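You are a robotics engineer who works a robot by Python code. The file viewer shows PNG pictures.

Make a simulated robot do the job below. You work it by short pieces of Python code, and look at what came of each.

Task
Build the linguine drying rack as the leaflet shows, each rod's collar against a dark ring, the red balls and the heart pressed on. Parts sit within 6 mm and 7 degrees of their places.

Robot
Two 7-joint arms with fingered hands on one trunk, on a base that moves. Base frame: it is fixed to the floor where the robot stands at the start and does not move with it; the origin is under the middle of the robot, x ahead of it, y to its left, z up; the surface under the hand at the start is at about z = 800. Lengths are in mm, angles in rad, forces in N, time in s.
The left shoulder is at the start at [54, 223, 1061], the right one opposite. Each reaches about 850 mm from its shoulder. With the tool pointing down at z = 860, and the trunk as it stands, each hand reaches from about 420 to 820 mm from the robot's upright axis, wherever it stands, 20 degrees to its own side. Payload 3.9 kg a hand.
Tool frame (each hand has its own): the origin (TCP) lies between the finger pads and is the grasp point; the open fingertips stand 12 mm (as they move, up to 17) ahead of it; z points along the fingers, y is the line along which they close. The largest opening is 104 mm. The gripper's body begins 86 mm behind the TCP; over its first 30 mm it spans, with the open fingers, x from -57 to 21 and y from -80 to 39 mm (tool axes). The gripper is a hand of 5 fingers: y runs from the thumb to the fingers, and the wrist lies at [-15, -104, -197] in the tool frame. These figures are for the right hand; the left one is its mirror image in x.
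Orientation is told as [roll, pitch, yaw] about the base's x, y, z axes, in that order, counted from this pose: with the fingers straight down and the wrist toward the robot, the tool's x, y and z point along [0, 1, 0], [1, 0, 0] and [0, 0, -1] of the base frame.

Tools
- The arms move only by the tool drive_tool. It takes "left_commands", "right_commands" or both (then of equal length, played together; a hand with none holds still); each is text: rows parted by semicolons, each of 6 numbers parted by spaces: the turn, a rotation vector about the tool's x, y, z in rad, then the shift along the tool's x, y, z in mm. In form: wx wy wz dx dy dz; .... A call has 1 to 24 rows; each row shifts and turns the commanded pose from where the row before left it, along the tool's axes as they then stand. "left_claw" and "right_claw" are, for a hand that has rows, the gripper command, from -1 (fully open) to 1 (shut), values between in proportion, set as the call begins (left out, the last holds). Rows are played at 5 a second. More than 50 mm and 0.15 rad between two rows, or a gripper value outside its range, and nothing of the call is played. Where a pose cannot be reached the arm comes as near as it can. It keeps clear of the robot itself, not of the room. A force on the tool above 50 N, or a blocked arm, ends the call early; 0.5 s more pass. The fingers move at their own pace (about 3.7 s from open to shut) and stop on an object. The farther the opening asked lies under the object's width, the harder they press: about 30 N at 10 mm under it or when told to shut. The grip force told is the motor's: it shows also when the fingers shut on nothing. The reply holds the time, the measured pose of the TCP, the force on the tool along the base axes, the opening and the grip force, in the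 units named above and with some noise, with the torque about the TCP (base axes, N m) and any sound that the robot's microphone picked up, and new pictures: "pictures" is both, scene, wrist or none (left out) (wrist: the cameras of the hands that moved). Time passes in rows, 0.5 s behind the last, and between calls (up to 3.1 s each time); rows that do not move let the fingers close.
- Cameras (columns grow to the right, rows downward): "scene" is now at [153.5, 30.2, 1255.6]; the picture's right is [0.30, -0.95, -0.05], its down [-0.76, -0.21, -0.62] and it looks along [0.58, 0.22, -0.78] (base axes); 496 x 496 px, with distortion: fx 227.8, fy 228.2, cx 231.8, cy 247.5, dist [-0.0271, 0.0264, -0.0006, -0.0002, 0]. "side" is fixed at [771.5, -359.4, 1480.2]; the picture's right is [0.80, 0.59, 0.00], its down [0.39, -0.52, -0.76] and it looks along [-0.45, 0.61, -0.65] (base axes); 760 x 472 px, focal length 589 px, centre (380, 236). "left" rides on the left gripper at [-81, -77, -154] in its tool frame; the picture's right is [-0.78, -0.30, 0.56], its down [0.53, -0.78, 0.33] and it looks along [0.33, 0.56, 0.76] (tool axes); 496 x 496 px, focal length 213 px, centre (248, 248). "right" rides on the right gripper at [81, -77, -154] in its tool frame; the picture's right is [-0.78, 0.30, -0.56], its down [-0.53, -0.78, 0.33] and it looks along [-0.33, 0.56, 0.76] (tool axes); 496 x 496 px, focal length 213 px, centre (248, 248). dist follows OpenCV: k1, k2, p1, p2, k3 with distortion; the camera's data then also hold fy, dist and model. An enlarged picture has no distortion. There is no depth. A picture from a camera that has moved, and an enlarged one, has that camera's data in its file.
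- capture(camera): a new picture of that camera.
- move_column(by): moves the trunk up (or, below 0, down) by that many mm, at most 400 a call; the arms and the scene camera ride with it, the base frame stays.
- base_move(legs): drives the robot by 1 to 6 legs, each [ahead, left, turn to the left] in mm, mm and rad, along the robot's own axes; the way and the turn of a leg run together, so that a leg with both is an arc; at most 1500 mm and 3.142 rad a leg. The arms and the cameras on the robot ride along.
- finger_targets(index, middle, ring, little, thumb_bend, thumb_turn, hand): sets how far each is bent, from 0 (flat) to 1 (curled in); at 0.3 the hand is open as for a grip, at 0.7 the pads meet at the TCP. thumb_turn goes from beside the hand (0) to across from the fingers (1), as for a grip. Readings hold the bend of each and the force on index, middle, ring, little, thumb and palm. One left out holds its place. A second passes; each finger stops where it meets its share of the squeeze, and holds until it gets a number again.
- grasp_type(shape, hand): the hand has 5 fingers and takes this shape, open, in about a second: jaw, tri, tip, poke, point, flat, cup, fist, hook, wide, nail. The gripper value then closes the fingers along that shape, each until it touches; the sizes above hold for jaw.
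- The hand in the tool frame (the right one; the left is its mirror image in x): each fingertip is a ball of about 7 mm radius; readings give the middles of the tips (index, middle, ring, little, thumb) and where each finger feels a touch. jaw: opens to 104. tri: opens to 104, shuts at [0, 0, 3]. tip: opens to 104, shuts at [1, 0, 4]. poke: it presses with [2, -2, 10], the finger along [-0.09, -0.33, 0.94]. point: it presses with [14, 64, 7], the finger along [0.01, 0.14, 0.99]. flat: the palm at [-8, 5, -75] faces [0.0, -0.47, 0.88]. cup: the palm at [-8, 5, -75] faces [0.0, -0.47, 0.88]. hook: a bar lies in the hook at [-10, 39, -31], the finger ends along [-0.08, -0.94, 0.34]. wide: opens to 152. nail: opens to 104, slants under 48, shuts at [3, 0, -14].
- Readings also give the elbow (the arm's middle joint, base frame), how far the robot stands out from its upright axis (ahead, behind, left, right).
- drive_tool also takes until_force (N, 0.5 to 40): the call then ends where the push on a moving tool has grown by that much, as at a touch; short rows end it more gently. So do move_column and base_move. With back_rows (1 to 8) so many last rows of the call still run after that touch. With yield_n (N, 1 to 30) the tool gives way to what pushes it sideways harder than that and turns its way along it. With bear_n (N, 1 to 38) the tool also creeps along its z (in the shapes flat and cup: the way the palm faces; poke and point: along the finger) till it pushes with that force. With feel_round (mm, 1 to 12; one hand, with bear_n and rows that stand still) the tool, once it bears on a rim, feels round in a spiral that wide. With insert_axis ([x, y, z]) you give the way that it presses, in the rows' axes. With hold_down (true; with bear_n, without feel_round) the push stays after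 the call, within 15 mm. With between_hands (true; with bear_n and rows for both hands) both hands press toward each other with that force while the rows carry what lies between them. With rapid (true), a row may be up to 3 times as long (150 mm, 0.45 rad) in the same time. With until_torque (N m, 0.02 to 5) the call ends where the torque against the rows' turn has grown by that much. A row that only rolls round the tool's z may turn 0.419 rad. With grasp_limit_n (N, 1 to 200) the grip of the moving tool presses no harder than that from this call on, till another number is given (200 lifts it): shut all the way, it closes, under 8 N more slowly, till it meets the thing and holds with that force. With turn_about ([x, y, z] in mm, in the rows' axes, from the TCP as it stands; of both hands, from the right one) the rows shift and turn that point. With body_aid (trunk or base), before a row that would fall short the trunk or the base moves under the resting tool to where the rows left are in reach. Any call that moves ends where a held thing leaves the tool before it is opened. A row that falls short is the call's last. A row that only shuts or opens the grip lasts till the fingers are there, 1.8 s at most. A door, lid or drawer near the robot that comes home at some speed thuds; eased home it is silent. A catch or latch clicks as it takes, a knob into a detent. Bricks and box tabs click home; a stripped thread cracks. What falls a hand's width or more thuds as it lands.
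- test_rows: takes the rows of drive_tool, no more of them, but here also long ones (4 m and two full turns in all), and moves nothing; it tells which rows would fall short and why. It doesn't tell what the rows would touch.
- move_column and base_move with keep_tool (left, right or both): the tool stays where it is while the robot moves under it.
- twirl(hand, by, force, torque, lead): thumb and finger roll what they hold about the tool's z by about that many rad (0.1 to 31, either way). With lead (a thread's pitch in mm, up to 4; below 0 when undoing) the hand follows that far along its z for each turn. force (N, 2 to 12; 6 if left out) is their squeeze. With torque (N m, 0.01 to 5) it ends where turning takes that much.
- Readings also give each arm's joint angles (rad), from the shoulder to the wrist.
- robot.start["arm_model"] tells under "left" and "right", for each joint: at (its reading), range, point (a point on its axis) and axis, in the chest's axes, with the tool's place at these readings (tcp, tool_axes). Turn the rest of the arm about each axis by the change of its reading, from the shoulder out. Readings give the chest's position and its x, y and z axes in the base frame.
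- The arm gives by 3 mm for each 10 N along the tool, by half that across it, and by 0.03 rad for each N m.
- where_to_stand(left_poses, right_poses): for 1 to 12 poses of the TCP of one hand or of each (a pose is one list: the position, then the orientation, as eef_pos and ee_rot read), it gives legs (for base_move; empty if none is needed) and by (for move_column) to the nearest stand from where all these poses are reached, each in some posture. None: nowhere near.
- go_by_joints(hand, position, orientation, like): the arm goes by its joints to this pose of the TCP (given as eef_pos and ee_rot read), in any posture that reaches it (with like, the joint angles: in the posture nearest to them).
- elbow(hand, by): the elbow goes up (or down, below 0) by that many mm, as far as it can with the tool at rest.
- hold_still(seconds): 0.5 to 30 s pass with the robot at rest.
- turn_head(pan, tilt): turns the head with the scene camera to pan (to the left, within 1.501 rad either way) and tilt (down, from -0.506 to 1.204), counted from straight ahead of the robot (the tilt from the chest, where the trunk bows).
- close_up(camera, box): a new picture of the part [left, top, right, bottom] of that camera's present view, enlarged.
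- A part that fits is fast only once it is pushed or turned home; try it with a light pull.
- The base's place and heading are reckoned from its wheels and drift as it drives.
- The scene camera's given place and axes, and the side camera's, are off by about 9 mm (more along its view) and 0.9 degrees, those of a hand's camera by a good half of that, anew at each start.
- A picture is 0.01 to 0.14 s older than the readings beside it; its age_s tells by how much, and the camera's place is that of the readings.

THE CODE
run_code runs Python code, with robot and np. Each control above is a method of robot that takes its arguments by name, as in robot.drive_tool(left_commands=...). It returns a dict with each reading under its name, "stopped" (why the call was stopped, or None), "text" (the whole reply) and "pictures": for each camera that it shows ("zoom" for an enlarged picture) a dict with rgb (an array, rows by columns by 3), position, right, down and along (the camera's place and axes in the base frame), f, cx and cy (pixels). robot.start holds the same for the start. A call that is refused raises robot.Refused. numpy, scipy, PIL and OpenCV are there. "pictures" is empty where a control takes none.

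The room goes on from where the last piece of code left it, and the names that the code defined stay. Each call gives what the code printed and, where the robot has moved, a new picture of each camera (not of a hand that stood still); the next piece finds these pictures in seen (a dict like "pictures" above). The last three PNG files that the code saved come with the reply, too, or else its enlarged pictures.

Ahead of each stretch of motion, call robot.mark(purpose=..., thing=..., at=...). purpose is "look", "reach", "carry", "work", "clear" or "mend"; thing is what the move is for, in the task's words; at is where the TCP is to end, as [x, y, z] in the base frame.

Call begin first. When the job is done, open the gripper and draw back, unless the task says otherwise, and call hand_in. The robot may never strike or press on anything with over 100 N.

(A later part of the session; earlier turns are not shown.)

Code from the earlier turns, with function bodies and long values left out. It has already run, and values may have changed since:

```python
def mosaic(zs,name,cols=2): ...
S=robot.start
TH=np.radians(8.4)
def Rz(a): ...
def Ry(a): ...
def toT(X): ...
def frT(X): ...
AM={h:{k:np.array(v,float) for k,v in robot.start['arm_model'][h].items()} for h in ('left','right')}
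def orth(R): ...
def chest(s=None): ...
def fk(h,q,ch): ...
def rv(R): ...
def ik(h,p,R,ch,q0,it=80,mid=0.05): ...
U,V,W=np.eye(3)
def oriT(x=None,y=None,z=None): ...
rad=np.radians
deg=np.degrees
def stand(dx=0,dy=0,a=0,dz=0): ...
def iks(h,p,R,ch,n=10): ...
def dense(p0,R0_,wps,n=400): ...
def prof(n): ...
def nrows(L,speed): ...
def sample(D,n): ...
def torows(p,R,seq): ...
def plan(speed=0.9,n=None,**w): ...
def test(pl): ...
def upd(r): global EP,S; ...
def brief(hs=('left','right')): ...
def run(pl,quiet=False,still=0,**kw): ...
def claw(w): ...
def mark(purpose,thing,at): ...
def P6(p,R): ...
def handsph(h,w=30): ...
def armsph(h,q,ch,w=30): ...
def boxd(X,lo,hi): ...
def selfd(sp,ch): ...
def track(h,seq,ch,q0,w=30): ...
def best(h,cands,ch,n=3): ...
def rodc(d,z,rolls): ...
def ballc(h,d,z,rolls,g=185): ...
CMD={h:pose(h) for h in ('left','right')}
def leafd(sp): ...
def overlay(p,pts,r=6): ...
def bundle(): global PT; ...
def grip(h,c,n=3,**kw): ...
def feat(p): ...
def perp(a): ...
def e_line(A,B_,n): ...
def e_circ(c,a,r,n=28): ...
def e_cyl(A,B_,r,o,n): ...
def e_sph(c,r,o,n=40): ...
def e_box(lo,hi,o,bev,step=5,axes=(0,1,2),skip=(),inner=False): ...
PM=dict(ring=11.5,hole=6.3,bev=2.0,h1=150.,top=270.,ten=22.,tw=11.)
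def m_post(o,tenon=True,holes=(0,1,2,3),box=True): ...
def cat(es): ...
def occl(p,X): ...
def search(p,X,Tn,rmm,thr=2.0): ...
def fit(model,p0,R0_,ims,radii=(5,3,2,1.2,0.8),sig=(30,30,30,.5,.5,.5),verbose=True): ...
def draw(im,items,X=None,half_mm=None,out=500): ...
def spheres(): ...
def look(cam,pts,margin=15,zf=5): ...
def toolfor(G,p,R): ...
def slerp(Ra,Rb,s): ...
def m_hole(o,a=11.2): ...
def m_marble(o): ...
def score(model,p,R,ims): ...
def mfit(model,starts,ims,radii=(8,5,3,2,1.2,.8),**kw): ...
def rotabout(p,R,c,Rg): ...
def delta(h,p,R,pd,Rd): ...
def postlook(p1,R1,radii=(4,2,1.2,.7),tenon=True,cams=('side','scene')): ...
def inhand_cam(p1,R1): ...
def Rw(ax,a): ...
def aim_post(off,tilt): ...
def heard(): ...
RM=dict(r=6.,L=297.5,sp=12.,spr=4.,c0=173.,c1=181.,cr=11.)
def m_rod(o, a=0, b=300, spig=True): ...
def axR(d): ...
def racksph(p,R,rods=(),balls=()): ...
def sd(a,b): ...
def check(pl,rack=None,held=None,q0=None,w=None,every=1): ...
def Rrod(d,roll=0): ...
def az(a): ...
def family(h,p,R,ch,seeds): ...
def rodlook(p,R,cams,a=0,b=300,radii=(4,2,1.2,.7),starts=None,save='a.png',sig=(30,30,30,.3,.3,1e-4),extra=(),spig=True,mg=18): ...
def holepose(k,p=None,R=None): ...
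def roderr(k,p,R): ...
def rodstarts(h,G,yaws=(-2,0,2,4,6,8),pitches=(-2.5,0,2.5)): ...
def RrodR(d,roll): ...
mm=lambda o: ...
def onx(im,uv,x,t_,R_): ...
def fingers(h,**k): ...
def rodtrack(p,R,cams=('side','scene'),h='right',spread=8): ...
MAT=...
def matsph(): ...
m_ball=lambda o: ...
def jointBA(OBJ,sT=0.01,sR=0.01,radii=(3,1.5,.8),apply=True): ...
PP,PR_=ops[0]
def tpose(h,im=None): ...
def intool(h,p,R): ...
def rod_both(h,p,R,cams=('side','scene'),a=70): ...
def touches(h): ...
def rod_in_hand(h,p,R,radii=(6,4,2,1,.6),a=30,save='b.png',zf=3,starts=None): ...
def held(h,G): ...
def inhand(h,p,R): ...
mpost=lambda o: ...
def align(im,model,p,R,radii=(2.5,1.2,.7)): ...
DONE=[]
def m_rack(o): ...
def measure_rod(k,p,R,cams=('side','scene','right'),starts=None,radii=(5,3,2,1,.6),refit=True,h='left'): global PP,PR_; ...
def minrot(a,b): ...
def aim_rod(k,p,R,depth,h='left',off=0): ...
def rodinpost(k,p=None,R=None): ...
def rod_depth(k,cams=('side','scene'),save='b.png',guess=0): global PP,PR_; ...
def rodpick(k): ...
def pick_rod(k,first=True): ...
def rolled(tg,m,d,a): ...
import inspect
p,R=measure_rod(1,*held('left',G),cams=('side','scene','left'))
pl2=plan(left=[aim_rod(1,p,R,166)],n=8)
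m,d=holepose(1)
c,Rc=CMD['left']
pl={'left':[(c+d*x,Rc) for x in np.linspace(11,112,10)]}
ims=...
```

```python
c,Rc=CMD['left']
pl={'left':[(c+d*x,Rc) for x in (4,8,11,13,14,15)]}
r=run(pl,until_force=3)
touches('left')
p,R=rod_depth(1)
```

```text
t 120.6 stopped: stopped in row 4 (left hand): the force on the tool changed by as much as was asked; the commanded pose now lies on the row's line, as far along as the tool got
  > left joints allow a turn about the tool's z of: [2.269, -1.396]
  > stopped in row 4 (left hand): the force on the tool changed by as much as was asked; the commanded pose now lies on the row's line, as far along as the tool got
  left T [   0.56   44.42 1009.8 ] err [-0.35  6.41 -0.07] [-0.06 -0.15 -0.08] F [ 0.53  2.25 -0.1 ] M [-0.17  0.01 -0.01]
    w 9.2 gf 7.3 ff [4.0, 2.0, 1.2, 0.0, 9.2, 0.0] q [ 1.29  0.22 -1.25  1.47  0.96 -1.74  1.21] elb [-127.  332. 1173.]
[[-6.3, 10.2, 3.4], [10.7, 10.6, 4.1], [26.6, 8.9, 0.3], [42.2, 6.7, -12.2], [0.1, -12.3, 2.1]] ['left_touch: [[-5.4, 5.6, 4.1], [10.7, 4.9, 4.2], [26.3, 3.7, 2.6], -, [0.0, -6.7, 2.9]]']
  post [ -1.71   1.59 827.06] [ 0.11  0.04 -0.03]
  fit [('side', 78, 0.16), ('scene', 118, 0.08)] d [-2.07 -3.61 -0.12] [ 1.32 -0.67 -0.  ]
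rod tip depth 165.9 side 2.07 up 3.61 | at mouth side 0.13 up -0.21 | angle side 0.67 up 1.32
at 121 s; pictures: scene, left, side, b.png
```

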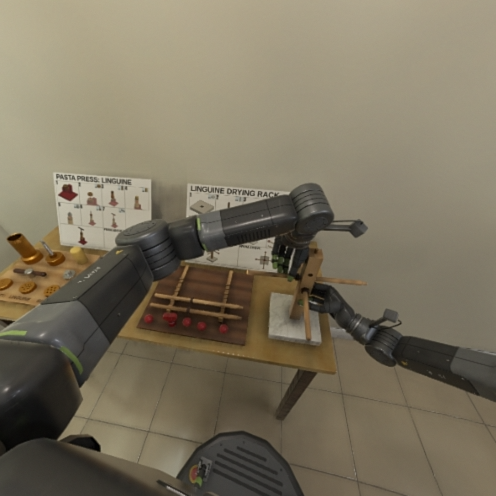

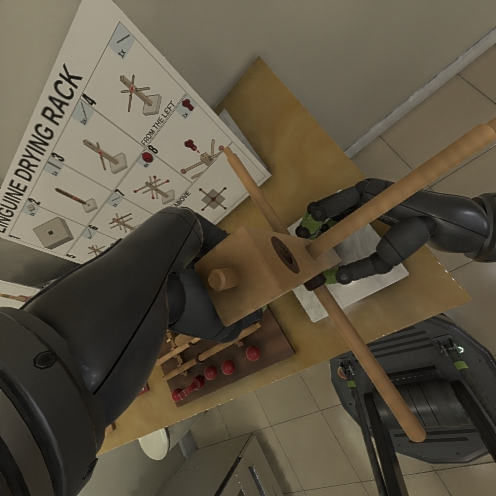

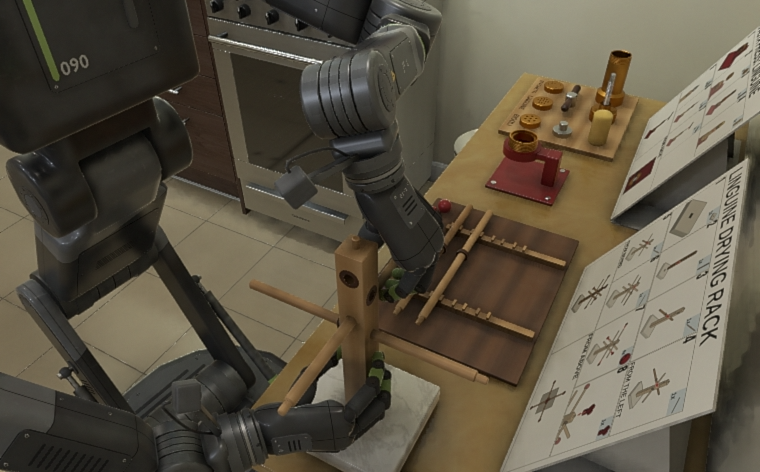

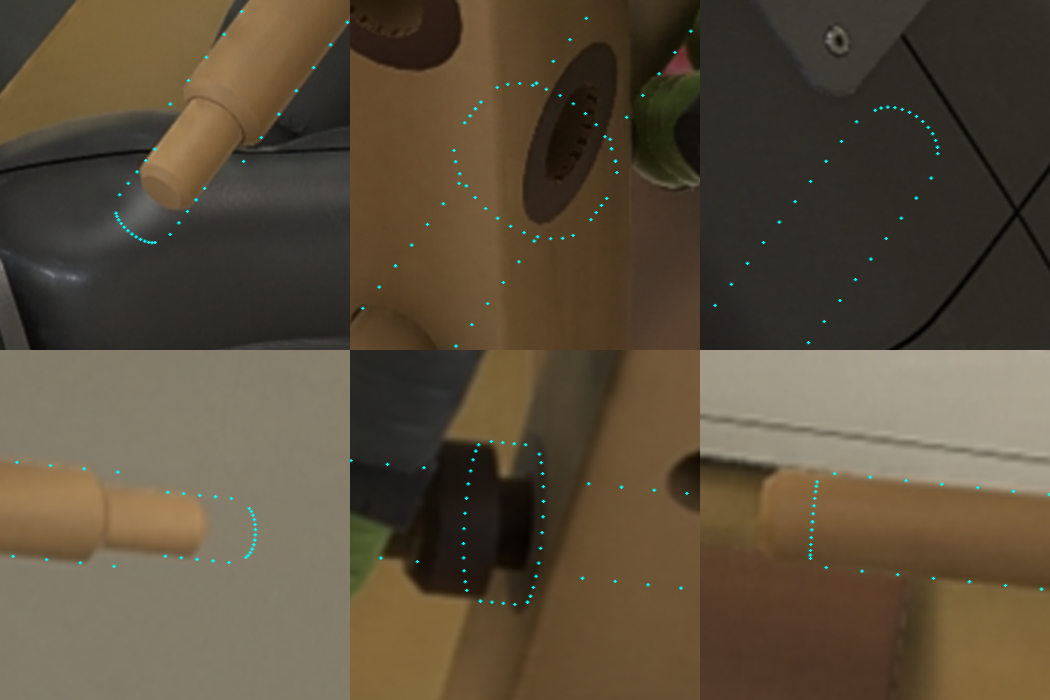

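```python
t_,R_=tpose('left');print(toT(t_),toT(CMD['left'][0]))
c,Rc=CMD['left']
mark('work','rod 2',c+d*7)
pl={'left':[(c+d*x,Rc@Ry(rad(-a))) for x,a in ((0,3),(2,6),(4,9),(6,9),(7,9),(8,9))]}
r=run(pl,until_force=3)
touches('left')
p,R=rod_depth(1)
```

```text
[  -0.61   43.79 1010.35] [   0.56   44.42 1009.8 ]
t 122.5 stopped: stopped in row 6 (left hand): the force on the tool changed by as much as was asked; the commanded pose now lies on the row's line, as far along as the tool got
  > left joints allow a turn about the tool's z of: [2.269, -1.571]
  > stopped in row 6 (left hand): the force on the tool changed by as much as was asked; the commanded pose now lies on the row's line, as far along as the tool got
  left T [   0.37   38.39 1009.3 ] err [-0.16  1.96 -0.49] [0.17 0.17 0.23] F [-0.15  1.74  1.2 ] M [-0.02  0.02 -0.02]
    w 9.4 gf 7.8 ff [3.8, 1.4, 1.2, 0.0, 6.9, 0.1] q [ 1.23  0.28 -1.19  1.54  0.96 -1.67  1.28] elb [-130.  349. 1160.]
[[-6.3, 10.2, 3.4], [9.7, 9.7, 3.3], [26.8, 9.3, -0.1], [42.2, 6.7, -12.2], [1.8, -13.8, 1.8]] ['left_touch: [[-6.1, 4.8, 4.6], [10.6, 3.8, 3.2], [27.0, 4.4, 1.0], -, [1.3, -7.1, 3.1]]']
  post [ -1.77   1.57 827.07] [ 0.09  0.06 -0.02]
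  fit [('side', 94, 0.12), ('scene', 158, 0.1)] d [-3.57 -2.38 -0.68] [ 0.9  -1.33  0.  ]
rod tip depth 165.3 side 3.57 up 2.38 | at mouth side -0.25 up -0.22 | angle side 1.33 up 0.90
at 122 s; pictures: scene, left, side, b.png
```

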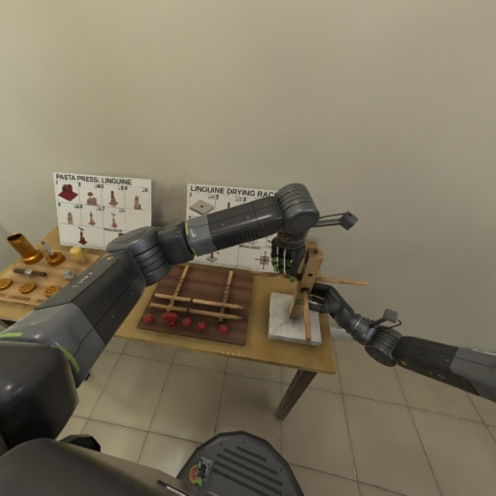

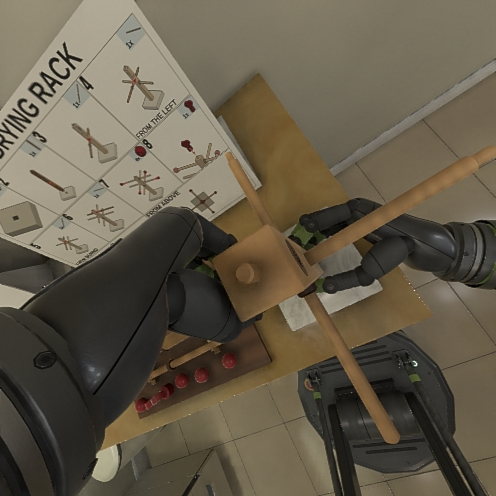

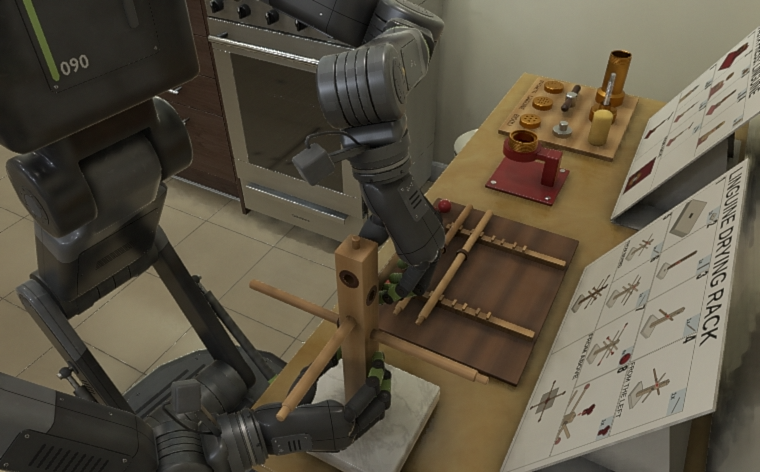

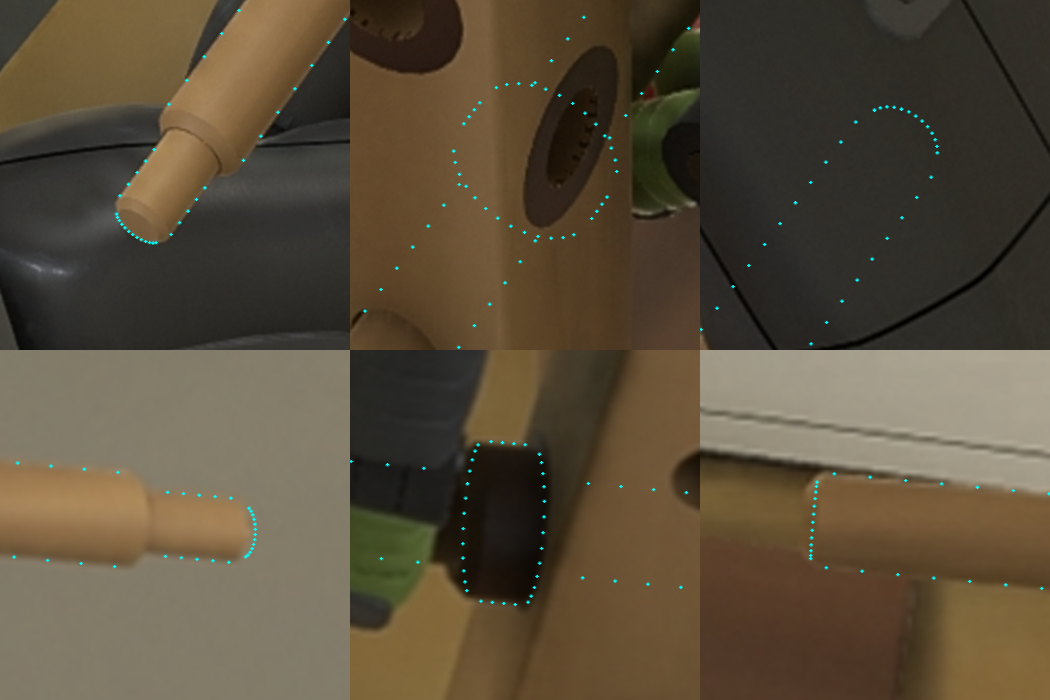

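```python
DONE.append(1)
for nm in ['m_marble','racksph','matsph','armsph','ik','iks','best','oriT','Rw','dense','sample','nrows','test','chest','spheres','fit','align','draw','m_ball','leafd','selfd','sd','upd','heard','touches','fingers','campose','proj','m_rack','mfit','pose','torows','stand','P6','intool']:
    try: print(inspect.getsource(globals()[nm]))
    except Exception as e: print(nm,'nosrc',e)
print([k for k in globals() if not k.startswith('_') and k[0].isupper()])
```

```text
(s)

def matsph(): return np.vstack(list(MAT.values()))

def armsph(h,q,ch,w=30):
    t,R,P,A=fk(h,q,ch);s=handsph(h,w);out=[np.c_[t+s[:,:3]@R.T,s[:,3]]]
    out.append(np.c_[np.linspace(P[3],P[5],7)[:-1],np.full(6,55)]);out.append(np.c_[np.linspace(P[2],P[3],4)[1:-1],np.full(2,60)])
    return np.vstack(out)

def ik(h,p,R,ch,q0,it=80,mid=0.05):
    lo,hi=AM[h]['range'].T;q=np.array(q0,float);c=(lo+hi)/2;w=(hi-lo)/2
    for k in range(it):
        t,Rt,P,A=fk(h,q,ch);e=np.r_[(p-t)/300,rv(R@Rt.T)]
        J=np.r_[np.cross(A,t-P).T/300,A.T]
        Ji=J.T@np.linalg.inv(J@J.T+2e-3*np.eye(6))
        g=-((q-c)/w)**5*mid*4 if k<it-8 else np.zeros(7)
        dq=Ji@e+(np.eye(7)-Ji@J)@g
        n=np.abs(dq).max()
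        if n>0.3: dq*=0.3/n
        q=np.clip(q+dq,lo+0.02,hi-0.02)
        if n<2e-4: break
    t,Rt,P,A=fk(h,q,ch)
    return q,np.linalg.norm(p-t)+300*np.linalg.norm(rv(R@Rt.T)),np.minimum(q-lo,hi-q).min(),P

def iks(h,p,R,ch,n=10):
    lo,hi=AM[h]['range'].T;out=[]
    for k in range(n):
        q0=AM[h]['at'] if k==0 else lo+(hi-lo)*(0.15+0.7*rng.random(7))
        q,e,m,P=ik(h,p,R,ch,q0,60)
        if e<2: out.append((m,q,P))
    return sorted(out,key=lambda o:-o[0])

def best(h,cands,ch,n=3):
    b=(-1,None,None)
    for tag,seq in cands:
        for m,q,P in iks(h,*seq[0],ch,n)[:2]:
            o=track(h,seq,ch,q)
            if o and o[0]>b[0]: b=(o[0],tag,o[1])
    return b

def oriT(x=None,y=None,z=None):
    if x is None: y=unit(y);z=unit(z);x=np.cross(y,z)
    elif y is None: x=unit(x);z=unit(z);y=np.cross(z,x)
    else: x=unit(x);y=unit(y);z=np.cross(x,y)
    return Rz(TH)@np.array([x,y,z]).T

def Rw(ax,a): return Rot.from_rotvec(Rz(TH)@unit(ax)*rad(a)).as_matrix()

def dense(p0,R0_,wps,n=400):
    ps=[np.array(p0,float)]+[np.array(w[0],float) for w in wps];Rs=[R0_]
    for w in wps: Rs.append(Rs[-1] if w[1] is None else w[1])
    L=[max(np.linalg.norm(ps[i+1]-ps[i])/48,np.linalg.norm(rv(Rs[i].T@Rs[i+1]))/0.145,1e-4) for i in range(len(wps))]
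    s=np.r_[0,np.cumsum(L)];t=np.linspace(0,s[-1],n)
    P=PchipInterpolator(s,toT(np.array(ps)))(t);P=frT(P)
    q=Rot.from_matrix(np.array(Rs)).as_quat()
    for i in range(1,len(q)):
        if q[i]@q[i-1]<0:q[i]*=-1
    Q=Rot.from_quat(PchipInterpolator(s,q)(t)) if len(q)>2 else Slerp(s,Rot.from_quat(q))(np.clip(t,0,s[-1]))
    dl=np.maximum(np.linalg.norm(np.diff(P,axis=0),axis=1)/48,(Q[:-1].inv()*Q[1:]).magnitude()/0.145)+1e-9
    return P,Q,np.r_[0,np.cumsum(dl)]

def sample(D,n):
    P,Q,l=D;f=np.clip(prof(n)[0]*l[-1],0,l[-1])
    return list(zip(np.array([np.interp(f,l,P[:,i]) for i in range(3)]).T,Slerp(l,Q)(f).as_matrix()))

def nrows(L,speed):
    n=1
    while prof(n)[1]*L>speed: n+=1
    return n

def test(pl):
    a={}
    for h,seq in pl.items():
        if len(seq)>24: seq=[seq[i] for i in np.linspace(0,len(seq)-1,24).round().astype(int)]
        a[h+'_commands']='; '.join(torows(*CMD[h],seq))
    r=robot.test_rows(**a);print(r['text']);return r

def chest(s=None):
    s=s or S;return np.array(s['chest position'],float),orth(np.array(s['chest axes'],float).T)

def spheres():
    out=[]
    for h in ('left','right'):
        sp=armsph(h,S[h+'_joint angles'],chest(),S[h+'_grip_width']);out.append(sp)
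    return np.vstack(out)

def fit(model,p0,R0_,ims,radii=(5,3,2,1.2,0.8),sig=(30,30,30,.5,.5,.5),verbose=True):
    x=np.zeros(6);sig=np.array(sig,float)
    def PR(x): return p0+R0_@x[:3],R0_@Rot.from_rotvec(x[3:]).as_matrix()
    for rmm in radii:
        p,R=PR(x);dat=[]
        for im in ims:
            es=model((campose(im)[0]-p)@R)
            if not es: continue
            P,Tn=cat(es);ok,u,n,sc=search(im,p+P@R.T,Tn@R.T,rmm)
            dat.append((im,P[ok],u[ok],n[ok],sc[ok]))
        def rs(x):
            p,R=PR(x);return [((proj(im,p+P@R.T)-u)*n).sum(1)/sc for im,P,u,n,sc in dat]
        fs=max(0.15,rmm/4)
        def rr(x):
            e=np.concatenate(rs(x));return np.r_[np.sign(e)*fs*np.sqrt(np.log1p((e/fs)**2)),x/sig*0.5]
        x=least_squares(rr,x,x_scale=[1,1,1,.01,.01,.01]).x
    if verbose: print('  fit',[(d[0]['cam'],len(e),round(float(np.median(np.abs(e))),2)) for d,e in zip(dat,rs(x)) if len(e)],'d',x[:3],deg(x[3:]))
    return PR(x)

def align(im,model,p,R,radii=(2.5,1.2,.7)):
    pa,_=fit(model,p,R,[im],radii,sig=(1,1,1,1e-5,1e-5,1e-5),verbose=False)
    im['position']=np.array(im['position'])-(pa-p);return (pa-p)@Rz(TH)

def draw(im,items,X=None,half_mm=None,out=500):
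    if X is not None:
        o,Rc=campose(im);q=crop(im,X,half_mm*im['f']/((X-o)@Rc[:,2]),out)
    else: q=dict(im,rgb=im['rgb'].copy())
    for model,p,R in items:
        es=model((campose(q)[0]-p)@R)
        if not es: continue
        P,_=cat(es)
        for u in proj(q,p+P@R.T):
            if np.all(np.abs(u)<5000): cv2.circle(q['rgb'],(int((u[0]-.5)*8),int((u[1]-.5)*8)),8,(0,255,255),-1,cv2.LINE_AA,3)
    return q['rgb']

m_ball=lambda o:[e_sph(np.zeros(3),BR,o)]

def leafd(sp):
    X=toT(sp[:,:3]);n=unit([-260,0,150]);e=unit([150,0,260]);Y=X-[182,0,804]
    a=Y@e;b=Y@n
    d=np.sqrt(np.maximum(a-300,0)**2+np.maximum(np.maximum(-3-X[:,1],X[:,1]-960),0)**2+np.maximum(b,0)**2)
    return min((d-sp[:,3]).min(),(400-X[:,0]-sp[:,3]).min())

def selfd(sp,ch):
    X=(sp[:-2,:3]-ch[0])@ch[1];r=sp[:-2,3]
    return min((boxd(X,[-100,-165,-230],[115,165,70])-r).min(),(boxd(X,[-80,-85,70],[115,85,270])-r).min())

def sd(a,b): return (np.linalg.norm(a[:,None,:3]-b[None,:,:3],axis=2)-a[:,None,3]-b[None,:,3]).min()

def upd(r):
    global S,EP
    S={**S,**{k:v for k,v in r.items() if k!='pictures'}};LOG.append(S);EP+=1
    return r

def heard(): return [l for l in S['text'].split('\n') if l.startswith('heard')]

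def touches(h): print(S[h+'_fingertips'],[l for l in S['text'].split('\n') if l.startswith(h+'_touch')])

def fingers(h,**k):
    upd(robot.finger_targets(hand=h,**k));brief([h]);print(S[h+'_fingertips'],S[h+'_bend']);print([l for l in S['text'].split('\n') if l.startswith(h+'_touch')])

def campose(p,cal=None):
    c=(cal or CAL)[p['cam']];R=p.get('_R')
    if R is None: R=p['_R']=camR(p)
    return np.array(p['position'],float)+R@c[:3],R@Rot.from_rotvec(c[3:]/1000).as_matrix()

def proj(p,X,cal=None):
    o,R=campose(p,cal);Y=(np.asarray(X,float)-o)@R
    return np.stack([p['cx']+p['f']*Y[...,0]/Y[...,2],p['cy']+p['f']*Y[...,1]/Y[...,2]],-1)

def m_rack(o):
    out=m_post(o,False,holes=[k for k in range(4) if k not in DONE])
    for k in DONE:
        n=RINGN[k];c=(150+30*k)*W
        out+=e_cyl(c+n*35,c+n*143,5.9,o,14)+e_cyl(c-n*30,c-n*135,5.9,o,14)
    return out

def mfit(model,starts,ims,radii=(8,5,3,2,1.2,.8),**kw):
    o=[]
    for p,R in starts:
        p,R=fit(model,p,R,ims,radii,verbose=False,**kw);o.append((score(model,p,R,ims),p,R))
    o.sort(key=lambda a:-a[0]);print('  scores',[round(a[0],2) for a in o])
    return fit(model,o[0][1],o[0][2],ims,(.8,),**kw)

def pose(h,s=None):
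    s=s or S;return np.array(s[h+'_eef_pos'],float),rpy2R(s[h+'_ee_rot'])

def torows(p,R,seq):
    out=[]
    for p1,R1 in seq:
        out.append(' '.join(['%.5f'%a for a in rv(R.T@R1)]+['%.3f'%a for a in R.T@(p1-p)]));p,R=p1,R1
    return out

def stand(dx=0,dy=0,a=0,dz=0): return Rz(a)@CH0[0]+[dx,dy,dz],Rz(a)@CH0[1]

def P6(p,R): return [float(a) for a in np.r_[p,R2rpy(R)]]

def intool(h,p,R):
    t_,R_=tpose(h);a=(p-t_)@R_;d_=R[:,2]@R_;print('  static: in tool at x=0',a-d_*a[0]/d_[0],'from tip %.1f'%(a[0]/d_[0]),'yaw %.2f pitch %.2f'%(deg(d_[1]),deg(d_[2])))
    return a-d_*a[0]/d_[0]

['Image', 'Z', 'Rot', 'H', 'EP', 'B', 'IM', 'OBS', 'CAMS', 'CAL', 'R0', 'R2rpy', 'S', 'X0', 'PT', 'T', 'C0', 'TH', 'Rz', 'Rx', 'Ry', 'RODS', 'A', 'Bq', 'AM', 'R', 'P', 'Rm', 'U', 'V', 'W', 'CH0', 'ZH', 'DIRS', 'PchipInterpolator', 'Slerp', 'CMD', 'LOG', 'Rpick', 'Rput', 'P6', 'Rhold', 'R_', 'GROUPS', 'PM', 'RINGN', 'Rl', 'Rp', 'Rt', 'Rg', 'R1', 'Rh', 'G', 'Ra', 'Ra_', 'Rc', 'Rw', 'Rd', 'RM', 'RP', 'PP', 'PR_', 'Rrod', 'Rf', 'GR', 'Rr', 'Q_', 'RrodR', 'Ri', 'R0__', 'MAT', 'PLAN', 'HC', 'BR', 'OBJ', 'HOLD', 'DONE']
at 122 s; pictures: none, as the robot has not moved
```

```python
print({k:(len(v),toT(v[:,:3]).min(0),toT(v[:,:3]).max(0)) for k,v in MAT.items()})
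print(AM['left']['range'].T,AM['right']['range'].T)
print(S['text'])
```

```text
{1: (30, array([ 38.07, 161.34, 824.81]), array([ 38.46, 451.34, 825.08])), 2: (30, array([  0.14, 161.55, 824.88]), array([  0.68, 451.55, 824.9 ])), 3: (30, array([-37.71, 161.5 , 824.91]), array([-37.21, 451.5 , 824.96])), 'h': (3, array([-77., 365., 820.]), array([-77., 388., 850.])), 'b1': (1, array([-81.99, 447.53, 817.66]), array([-81.99, 447.53, 817.66])), 'b2': (1, array([-72.36, 326.64, 817.74]), array([-72.36, 326.64, 817.74])), 'b3': (1, array([-78.36, 278.11, 817.76]), array([-78.36, 278.11, 817.76])), 'b4': (1, array([-76.02, 210.24, 817.7 ]), array([-76.02, 210.24, 817.7 ]))}
[[-1.15 -0.4  -2.57  0.03 -2.86 -2.01 -3.  ]
 [ 2.97  2.57  2.57  2.51  2.86  2.01  3.  ]] [[-1.15 -0.4  -2.57  0.03 -2.86 -2.01 -3.  ]
 [ 2.97  2.57  2.57  2.51  2.86  2.01  3.  ]]
clock: 122.5
left_eef_pos: [490.5, 6.6, 1009.3]
left_ee_rot: [-0.093, 0.35, 0.135]
left_force: [-0.4, 1.7, 1.2]
left_torque: [-0.02, 0.02, -0.02]
left_grip_width: 9.4
left_grip_force: 7.8
left_shape: jaw
left_bend: [0.68, 0.68, 0.68, 0.71, 0.65, 1.0]
left_finger forces: [3.8, 1.4, 1.2, 0.0, 6.9, 0.1]
left_fingertips: [[-6.3, 10.2, 3.4], [9.7, 9.7, 3.3], [26.8, 9.3, -0.1], [42.2, 6.7, -12.2], [1.8, -13.8, 1.8]]
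left_touch: [[-6.1, 4.8, 4.6], [10.6, 3.8, 3.2], [27.0, 4.4, 1.0], -, [1.3, -7.1, 3.1]]
left_joint angles: [1.234, 0.281, -1.185, 1.538, 0.958, -1.669, 1.279]
left_elbow: [316.3, 294.4, 1159.8]
right_eef_pos: [496.8, -31.3, 929.4]
right_ee_rot: [1.573, -0.015, 0.15]
right_force: [1.4, -0.2, 0.5]
right_torque: [0.01, -0.06, 0.04]
right_grip_width: 24.2
right_grip_force: 12.0
right_shape: jaw
right_bend: [0.6, 0.6, 0.61, 0.63, 0.59, 1.0]
right_finger forces: [6.3, 2.9, 1.9, 2.0, 11.7, 0.0]
right_fingertips: [[6.1, 19.3, 5.5], [-11.5, 20.3, 4.5], [-26.2, 18.4, -0.2], [-43.1, 18.4, -12.2], [0.0, -22.6, 3.5]]
right_touch: [[5.9, 15.4, 4.6], [-11.3, 14.1, 4.7], [-27.6, 14.4, 0.2], [-43.2, 14.2, -11.3], [-0.4, -17.9, 2.4]]
right_joint angles: [1.159, 0.565, -2.094, 1.246, -2.044, -0.836, -1.372]
right_elbow: [266.4, -385.1, 1137.0]
left joints allow a turn about the tool's z of: [2.269, -1.571]
trunk travel left (down, up): [-372.0, 19.0]
robot x, y, heading: [1.0, -1.3, 0.002]
stands out: [558.0, 316.0, 368.0, 464.0]
chest position: [-26.9, -0.7, 1256.7]
chest axes: [[1.0, -0.0001, -0.0041], [0.0001, 1.0, 0.0005], [0.0041, -0.0005, 1.0]]
head pan, tilt: [0.311, 0.754]
stopped in row 6 (left hand): the force on the tool changed by as much as was asked; the commanded pose now lies on the row's line, as far along as the tool got
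at 122 s; pictures: none, as the robot has not moved
```

```python
MAT.pop(1,None);print(PM,RM)
```

```text
{'ring': 11.5, 'hole': 6.3, 'bev': 2.0, 'h1': 150.0, 'top': 270.0, 'ten': 22.0, 'tw': 11.0} {'r': 5.9, 'L': 297.6, 'sp': 12.0, 'spr': 4.0, 'c0': 165.6, 'c1': 171.8, 'cr': 10.0}
at 122 s; pictures: none, as the robot has not moved
```

```python
def oriH(yaw,pitch,roll=0):
    return Rw(W,yaw)@Rw(V,-pitch)@oriT(y=U,z=-W)@Rz(rad(roll))
def tip2tool(h,X,R,tp=None):
    tp=np.array([2.6,0.3,3.4]) if tp is None else np.array(tp,float)
    if h=='left' and tp[0]==2.6: tp=tp*[-1,1,1]
    return X-R@tp,R
def turnpose(h,th,c,yaw,pitch,gap=0,a=58,z=816,sg=1,tp=None):
    s=1 if h=='left' else -1
    X=c+Rz(TH+rad(th))@np.array([82+gap,a*sg,0])*s;X[2]=z
    return tip2tool(h,X,oriH(yaw,pitch),tp)
print(oriH(0,25)[:,2]@Rz(TH))
ch=chest()
for h,opts in (('left',[(-90,-90),(-80,-60),(-70,-40),(-60,-30),(-50,-20)]),('right',[(0,60),(20,70),(30,60),(45,45),(40,80)])):
    for pitch in (15,25,35):
        for y0,y1 in opts:
            q=np.array(S[h+'_joint angles']);o=[]
            seq=[turnpose(h,th,PP,y0+(y1-y0)*th/90,pitch) for th in np.linspace(0,90,7)]
            for w_ in plan(**{h:[seq[0]]})[h]: q=ik(h,*w_,ch,q,12,0.03)[0]
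            for th,w_ in zip(np.linspace(0,90,7),seq):
                q,e,mm,P=ik(h,*w_,ch,q,30);sp=armsph(h,q,ch,0)
                o.append((e,mm,q[3],sd(sp,racksph(PP,Rz(rad(th))@PR_,[0,1])),sd(sp,matsph()),leafd(sp),selfd(sp,ch)))
            o=np.array(o);print(h,pitch,y0,y1,'e%.0f'%o[:,0].max(),'m %.2f elb %.2f rack %.0f mat %.0f leaf %.0f self %.0f'%tuple(o[:,1:].min(0)),q.round(2))
```

```text
[ 0.42 -0.   -0.91]
left 15 -90 -90 e0 m 0.55 elb 0.58 rack 18 mat 18 leaf 54 self 154 [ 0.5   0.48 -0.78  1.48  1.43 -0.98 -1.05]
left 15 -80 -60 e0 m 0.67 elb 0.84 rack 26 mat 19 leaf 55 self 132 [ 0.35  0.55 -0.83  1.76  0.76 -0.69 -0.17]
left 15 -70 -40 e0 m 0.65 elb 1.02 rack 15 mat 21 leaf 56 self 94 [ 0.24  0.48 -0.81  1.86  0.18 -0.81  0.42]
left 15 -60 -30 e0 m 0.63 elb 1.16 rack -4 mat 17 leaf 59 self 80 [ 0.24  0.44 -0.86  1.88 -0.06 -0.92  0.69]
left 15 -50 -20 e0 m 0.63 elb 1.26 rack -18 mat 12 leaf 62 self 69 [ 0.25  0.4  -0.92  1.88 -0.23 -1.06  0.9 ]
left 25 -90 -90 e0 m 0.39 elb 0.42 rack 38 mat 10 leaf 55 self 134 [ 0.37  0.41 -0.56  1.41  1.55 -1.05 -1.3 ]
left 25 -80 -60 e0 m 0.64 elb 0.78 rack 54 mat 11 leaf 55 self 116 [ 0.16  0.48 -0.61  1.74  0.96 -0.57 -0.55]
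left 25 -70 -40 e0 m 0.66 elb 1.00 rack 43 mat 15 leaf 57 self 69 [-0.01  0.33 -0.54  1.85  0.21 -0.58  0.08]
left 25 -60 -30 e0 m 0.64 elb 1.16 rack 28 mat 16 leaf 60 self 59 [ 0.01  0.34 -0.66  1.87 -0.22 -0.66  0.56]
left 25 -50 -20 e0 m 0.64 elb 1.28 rack 18 mat 10 leaf 64 self 51 [ 0.05  0.33 -0.78  1.87 -0.49 -0.83  0.9 ]
left 35 -90 -90 e9 m 0.18 elb 0.22 rack 51 mat 3 leaf 61 self 113 [ 0.3   0.32 -0.39  1.31  1.66 -1.15 -1.52]
left 35 -80 -60 e0 m 0.57 elb 0.65 rack 60 mat 3 leaf 55 self 102 [ 0.02  0.35 -0.4   1.67  1.33 -0.56 -1.09]
left 35 -70 -40 e0 m 0.72 elb 0.92 rack 60 mat 7 leaf 58 self 82 [-0.02  0.42 -0.63  1.8  -0.06 -0.29  0.4 ]
left 35 -60 -30 e0 m 0.60 elb 1.11 rack 60 mat 8 leaf 61 self 54 [-0.16  0.2  -0.48  1.82 -0.26 -0.35  0.38]
left 35 -50 -20 e0 m 0.63 elb 1.24 rack 55 mat 7 leaf 65 self 49 [-0.12  0.22 -0.63  1.81 -0.8  -0.55  0.98]
right 15 0 60 e225 m 0.02 elb 0.94 rack 3 mat 187 leaf 117 self 106 [ 1.43  0.34 -2.46  0.94 -2.61 -0.58 -2.08]
right 15 20 70 e46 m 0.02 elb 0.72 rack 15 mat 182 leaf 112 self 113 [ 1.38  0.27 -2.5   0.72 -2.71 -0.83 -2.04]
right 15 30 60 e0 m 0.04 elb 0.94 rack 3 mat 189 leaf 117 self 152 [ 1.43  0.34 -2.46  0.94 -2.61 -0.58 -2.08]
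right 15 45 45 e0 m 0.26 elb 1.17 rack -10 mat 187 leaf 123 self 177 [ 1.42  0.46 -2.31  1.17 -2.39 -0.23 -2.27]
right 15 40 80 e1 m 0.06 elb 0.35 rack 28 mat 187 leaf 107 self 173 [ 1.26  0.15 -2.51  0.35 -2.79 -1.15 -2.01]
right 25 0 60 e241 m 0.02 elb 0.87 rack 28 mat 146 leaf 119 self 19 [ 1.31  0.41 -2.32  0.87 -2.56 -0.7  -2.24]
right 25 20 70 e35 m 0.02 elb 0.59 rack 38 mat 191 leaf 115 self 89 [ 1.26  0.29 -2.38  0.59 -2.65 -0.99 -2.15]
right 25 30 60 e0 m 0.02 elb 0.87 rack 28 mat 194 leaf 119 self 137 [ 1.31  0.41 -2.32  0.87 -2.56 -0.7  -2.24]
right 25 45 45 e0 m 0.24 elb 1.15 rack 19 mat 193 leaf 124 self 175 [ 1.24  0.56 -2.06  1.15 -2.41 -0.31 -2.47]
right 25 40 80 e75 m 0.02 elb 0.05 rack 12 mat 183 leaf 111 self 160 [ 1.06  0.07 -2.42  0.05 -2.71 -1.42 -2.03]
right 35 0 60 e500 m 0.02 elb 0.75 rack -22 mat 123 leaf 120 self 69 [ 1.18  0.42 -2.2   0.75 -2.51 -0.88 -2.34]
right 35 20 70 e49 m 0.02 elb 0.27 rack 57 mat 194 leaf 116 self 95 [ 1.09  0.22 -2.29  0.27 -2.58 -1.24 -2.18]
right 35 30 60 e0 m 0.03 elb 0.75 rack 50 mat 199 leaf 120 self 136 [ 1.18  0.42 -2.2   0.75 -2.51 -0.88 -2.34]
right 35 45 45 e0 m 0.18 elb 1.09 rack 44 mat 199 leaf 125 self 181 [ 1.08  0.59 -1.89  1.09 -2.41 -0.47 -2.6 ]
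right 35 40 80 e35 m 0.16 elb 0.35 rack 40 mat 199 leaf 129 self 173 [ 1.15  0.24 -2.34  0.35 -2.63 -1.31 -2.21]
at 122 s; pictures: none, as the robot has not moved
```

```python
cl,Rl=CMD['left'];cr,Rr=CMD['right']
TL=lambda th,**k:turnpose('left',th,PP,-80+25*th/90,25,**k)
TR=lambda th,**k:turnpose('right',th,PP,45+5*th/90,28,**k)
wl=[(cl-Rl[:,2]*32+Rz(TH)@[0,12,0],Rl),(frT([45,150,1040]),slerp(Rl,TL(0)[1],.5)),(frT([95,150,950]),slerp(Rl,TL(0)[1],.92)),TL(0,gap=14,a=70,z=862)]
wr=[(frT([0,-55,927]),Rr),(frT([-30,-100,905]),slerp(Rr,TR(0)[1],.35)),TR(0,gap=14,a=70,z=862)]
pl=plan(left=wl,right=wr)
check(pl,np.vstack([racksph(PP,PR_,[0,1]),matsph()]),w={'left':24,'right':52})
test({'left':pl['left'][::2]+[TL(t) for t in (0,15,30,45,60,75,90)],'right':pl['right'][::2]+[TR(t) for t in (0,15,30,45,60,75,90)]});
```

```text
0 l [6.0, 45.0, 1026.0] e0 m0.35 self214 leaf222 low1006 rack2 | r [1.0, -19.0, 928.0] e0 m0.49 self234 leaf157 low855 rack7 arms82
1 l [19.0, 72.0, 1040.0] e0 m0.39 self224 leaf216 low1020 rack19 | r [0.0, -54.0, 927.0] e0 m0.48 self240 leaf172 low854 rack31 arms133
2 l [25.0, 97.0, 1040.0] e0 m0.50 self230 leaf209 low1020 rack19 | r [-5.0, -78.0, 922.0] e0 m0.48 self246 leaf184 low859 rack48 arms173
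3 l [29.0, 114.0, 1040.0] e0 m0.60 self235 leaf204 low1021 rack19 | r [-11.0, -88.0, 918.0] e0 m0.48 self251 leaf193 low866 rack44 arms196
4 l [32.0, 128.0, 1040.0] e0 m0.70 self237 leaf200 low1022 rack19 | r [-17.0, -94.0, 914.0] e0 m0.48 self255 leaf199 low874 rack40 arms214
5 l [36.0, 139.0, 1040.0] e0 m0.75 self240 leaf197 low1024 rack20 | r [-24.0, -98.0, 909.0] e0 m0.47 self260 leaf205 low874 rack38 arms228
6 l [40.0, 147.0, 1040.0] e0 m0.75 self244 leaf194 low1025 rack23 | r [-30.0, -100.0, 905.0] e0 m0.45 self264 leaf210 low875 rack37 arms238
7 l [46.0, 150.0, 1040.0] e0 m0.77 self248 leaf190 low1026 rack29 | r [-38.0, -100.0, 900.0] e0 m0.44 self266 leaf214 low875 rack39 arms244
8 l [55.0, 150.0, 1034.0] e0 m0.82 self252 leaf181 low1019 rack35 | r [-45.0, -100.0, 895.0] e0 m0.43 self263 leaf218 low872 rack43 arms246
9 l [66.0, 150.0, 1022.0] e0 m0.89 self254 leaf166 low1006 rack43 | r [-52.0, -99.0, 891.0] e0 m0.43 self246 leaf223 low865 rack49 arms246
10 l [76.0, 150.0, 1006.0] e0 m0.99 self253 leaf149 low988 rack54 | r [-60.0, -97.0, 886.0] e0 m0.43 self228 leaf227 low860 rack58 arms244
11 l [87.0, 150.0, 984.0] e0 m1.11 self244 leaf130 low965 rack62 | r [-67.0, -94.0, 882.0] e0 m0.44 self210 leaf231 low854 rack58 arms242
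12 l [95.0, 150.0, 954.0] e0 m0.99 self229 leaf110 low934 rack65 | r [-75.0, -91.0, 877.0] e0 m0.45 self193 leaf235 low849 rack58 arms238
13 l [96.0, 131.0, 918.0] e0 m0.95 self209 leaf93 low898 rack64 | r [-83.0, -85.0, 873.0] e0 m0.43 self176 leaf238 low845 rack59 arms219
14 l [96.0, 102.0, 891.0] e0 m0.85 self190 leaf80 low871 rack51 | r [-90.0, -79.0, 869.0] e0 m0.30 self161 leaf242 low841 rack60 arms196
15 l [96.0, 83.0, 874.0] e0 m0.78 self177 leaf71 low853 rack36 | r [-95.0, -74.0, 866.0] e0 m0.25 self151 leaf244 low838 rack59 arms181
16 l [96.0, 74.0, 865.0] e0 m0.74 self170 leaf67 low844 rack31 | r [-97.0, -72.0, 865.0] e0 m0.25 self147 leaf245 low837 rack59 arms173
{'left': array([ 0.84,  0.34, -0.83,  0.89,  1.85, -0.92, -1.37]), 'right': array([ 0.71,  1.  , -1.39,  1.88, -2.58,  0.07, -2.75])}
every row is in reach
left fingertips at the last pose, as now bent (base frame): [[429.0, 34.0, 820.0], [440.0, 45.0, 821.0], [452.0, 58.0, 824.0], [457.0, 74.0, 833.0], [419.0, 54.0, 812.0]]
right fingertips at the last pose, as now bent (base frame): [[570.0, -84.0, 826.0], [585.0, -93.0, 828.0], [597.0, -104.0, 831.0], [607.0, -118.0, 841.0], [555.0, -120.0, 808.0]]
at 122 s; pictures: scene, side
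```

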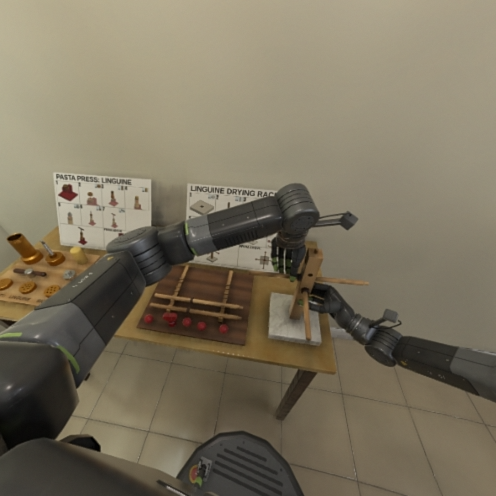

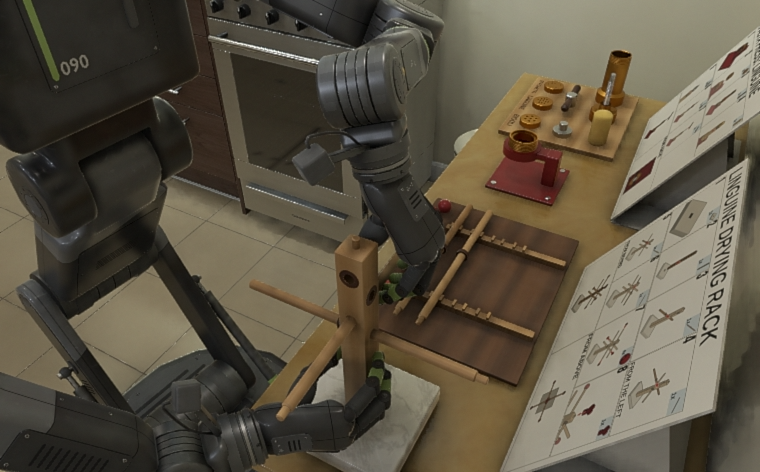

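```python
mark('clear','rod 2 and post',wl[0][0])
run({'left':[CMD['left']]*2,'right':[CMD['right']]*2},left_claw=claw(24),right_claw=claw(52))
if S['left_grip_width']>19 and S['right_grip_width']>42:
    mark('reach','base',wl[-1][0])
    run(pl)
```

```text
t 124.0 stopped: None
  > left joints allow a turn about the tool's z of: [2.269, -1.571]
  > right joints allow a turn about the tool's z of: [1.745, -0.873]
  left T [   0.33   38.09 1009.1 ] err [-0.04 -0.3  -0.2 ] [ 0.11 -0.    0.02] F [-0.36 -0.35  0.2 ] M [0.02 0.01 0.02]
    w 24.9 gf 0.1 ff [0.0, 0.0, 0.1, 0.0, 0.0, 0.0] q [ 1.23  0.28 -1.19  1.54  0.96 -1.67  1.28] elb [-130.  349. 1160.]
  right T [  0.86  -0.1  929.3 ] err [0.29 1.28 1.3 ] [ 0.01 -0.46  0.08] F [-0.52 -0.12  0.1 ] M [-0.   -0.02  0.02]
    w 50.8 gf 0.0 ff [0.0, 0.0, 0.1, 0.0, 0.0, 0.0] q [ 1.16  0.57 -2.09  1.25 -2.04 -0.83 -1.37] elb [-279. -314. 1136.]
t 128.1 stopped: None
  > left joints allow a turn about the tool's z of: [0.524, -0.524]
  > right joints allow a turn about the tool's z of: [0.873, 0.0]
  left T [ 96.01  72.68 866.3 ] err [-0.48 -1.02  1.35] [ 0.05 -0.15  0.22] F [-0.2   0.03 -0.5 ] M [-0.02 -0.03  0.02]
    w 24.9 gf 0.1 ff [0.1, 0.1, 0.0, 0.1, 0.0, 0.0] q [ 0.83  0.33 -0.81  0.9   1.81 -0.93 -1.35] elb [-193.  381. 1055.]
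  right T [-96.51 -71.44 864.8 ] err [ 0.74  0.15 -0.06] [-0.   -0.92  0.22] F [-0.86  0.33  0.7 ] M [-0.   -0.01  0.01]
    w 50.8 gf 0.1 ff [0.0, 0.0, 0.0, 0.0, 0.0, 0.0] q [ 0.67  1.   -1.35  1.88 -2.38  0.06 -2.98] elb [-426. -398. 1112.]
at 128 s; pictures: scene, right, left, side
```

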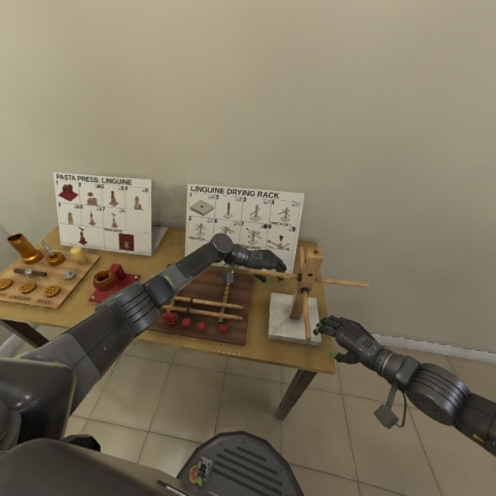

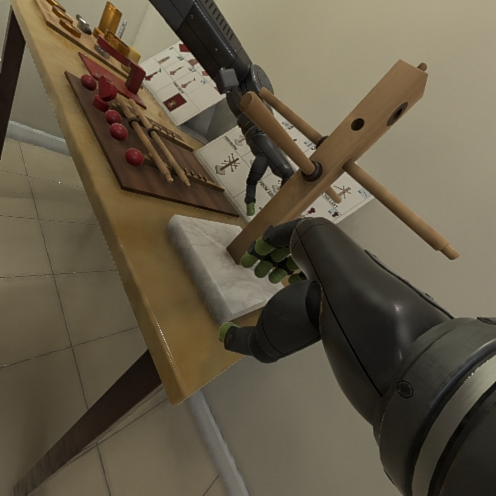

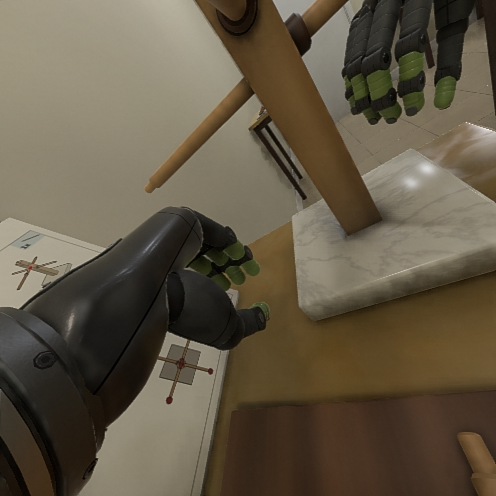

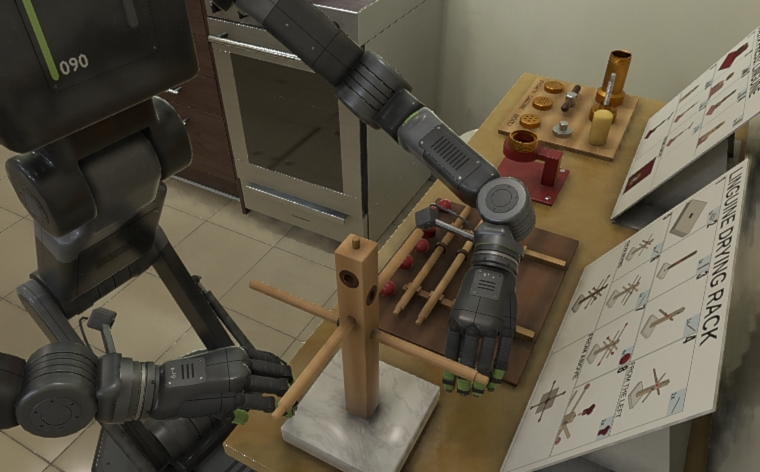

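```python
upd(robot.grasp_type(shape='poke',hand='left'));upd(robot.grasp_type(shape='poke',hand='right'))
brief();touches('left');touches('right')
def cornersM(p,R): return np.array([p+R@[a,b,z] for a in (-75,75) for b in (-75,75) for z in (0,-26)])
ims=[look(c,np.vstack([cornersM(PP,PR_),PP+[0,0,100]]),20,{'side':3.5,'scene':5}.get(c,2.2)) for c in ('side','scene','left','right')]
MP,MR=fit(m_marble,PP,PR_,ims,(3,2,1,.6),sig=(5,5,.3,.002,.002,.05))
print(toT(MP),deg(rv(Rz(TH).T@MR)))
mosaic([draw(im,[(m_marble,MP,MR),(m_rack,PP,PR_)],MP,140,500) for im in ims],'a.png',2)
test({'left':[TL(t) for t in (0,15,30,45,60,75,90)],'right':[TR(t) for t in (0,15,30,45,60,75,90)]});
```

```text
t 131.3 stopped: None
  left T [ 95.93  72.8  866.2 ] err [-0.57 -0.91  1.25] [ 0.03 -0.05  0.18] F [-0.2   0.03 -0.2 ] M [0.02 0.01 0.  ]
    w 0.2 gf 0.1 ff [0.1, 0.0, 0.1, 0.1, 0.1, 0.0] q [ 0.83  0.33 -0.81  0.9   1.81 -0.93 -1.35] elb [-193.  381. 1055.]
  right T [-96.51 -71.44 864.7 ] err [ 0.74  0.15 -0.16] [ 0.1  -0.81  0.13] F [-0.76  0.31  0.3 ] M [-0.03 -0.05 -0.02]
    w 0.1 gf 0.0 ff [0.0, 0.0, 0.0, 0.0, 0.1, 0.0] q [ 0.67  1.   -1.35  1.88 -2.38  0.06 -2.98] elb [-426. -398. 1112.]
[[-2.4, 1.2, 3.0], [9.3, -3.4, -47.2], [25.3, -7.8, -55.9], [37.4, -8.4, -62.0], [-6.5, -3.2, -41.0]] []
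[[2.5, 0.5, 3.1], [-8.8, -2.9, -45.2], [-25.0, -6.5, -52.3], [-38.9, -7.6, -56.6], [13.6, -0.1, -35.9]] []
  fit [('side', 48, 0.04), ('scene', 45, 0.08), ('left', 74, 0.39), ('right', 28, 1.82)] d [ 0.08 -0.14  0.09] [-0.08  0.01 -0.21]
[ -1.69   1.43 827.16] [ 0.02  0.07 -0.23]
every row is in reach
left fingertips at the last pose, as now bent (base frame): [[426.0, 43.0, 817.0], [416.0, 69.0, 861.0], [423.0, 84.0, 867.0], [429.0, 95.0, 873.0], [407.0, 56.0, 856.0]]
right fingertips at the last pose, as now bent (base frame): [[564.0, -102.0, 819.0], [560.0, -129.0, 860.0], [571.0, -142.0, 865.0], [581.0, -153.0, 867.0], [544.0, -111.0, 853.0]]
at 131 s; pictures: scene, right, left, side, a.png
```

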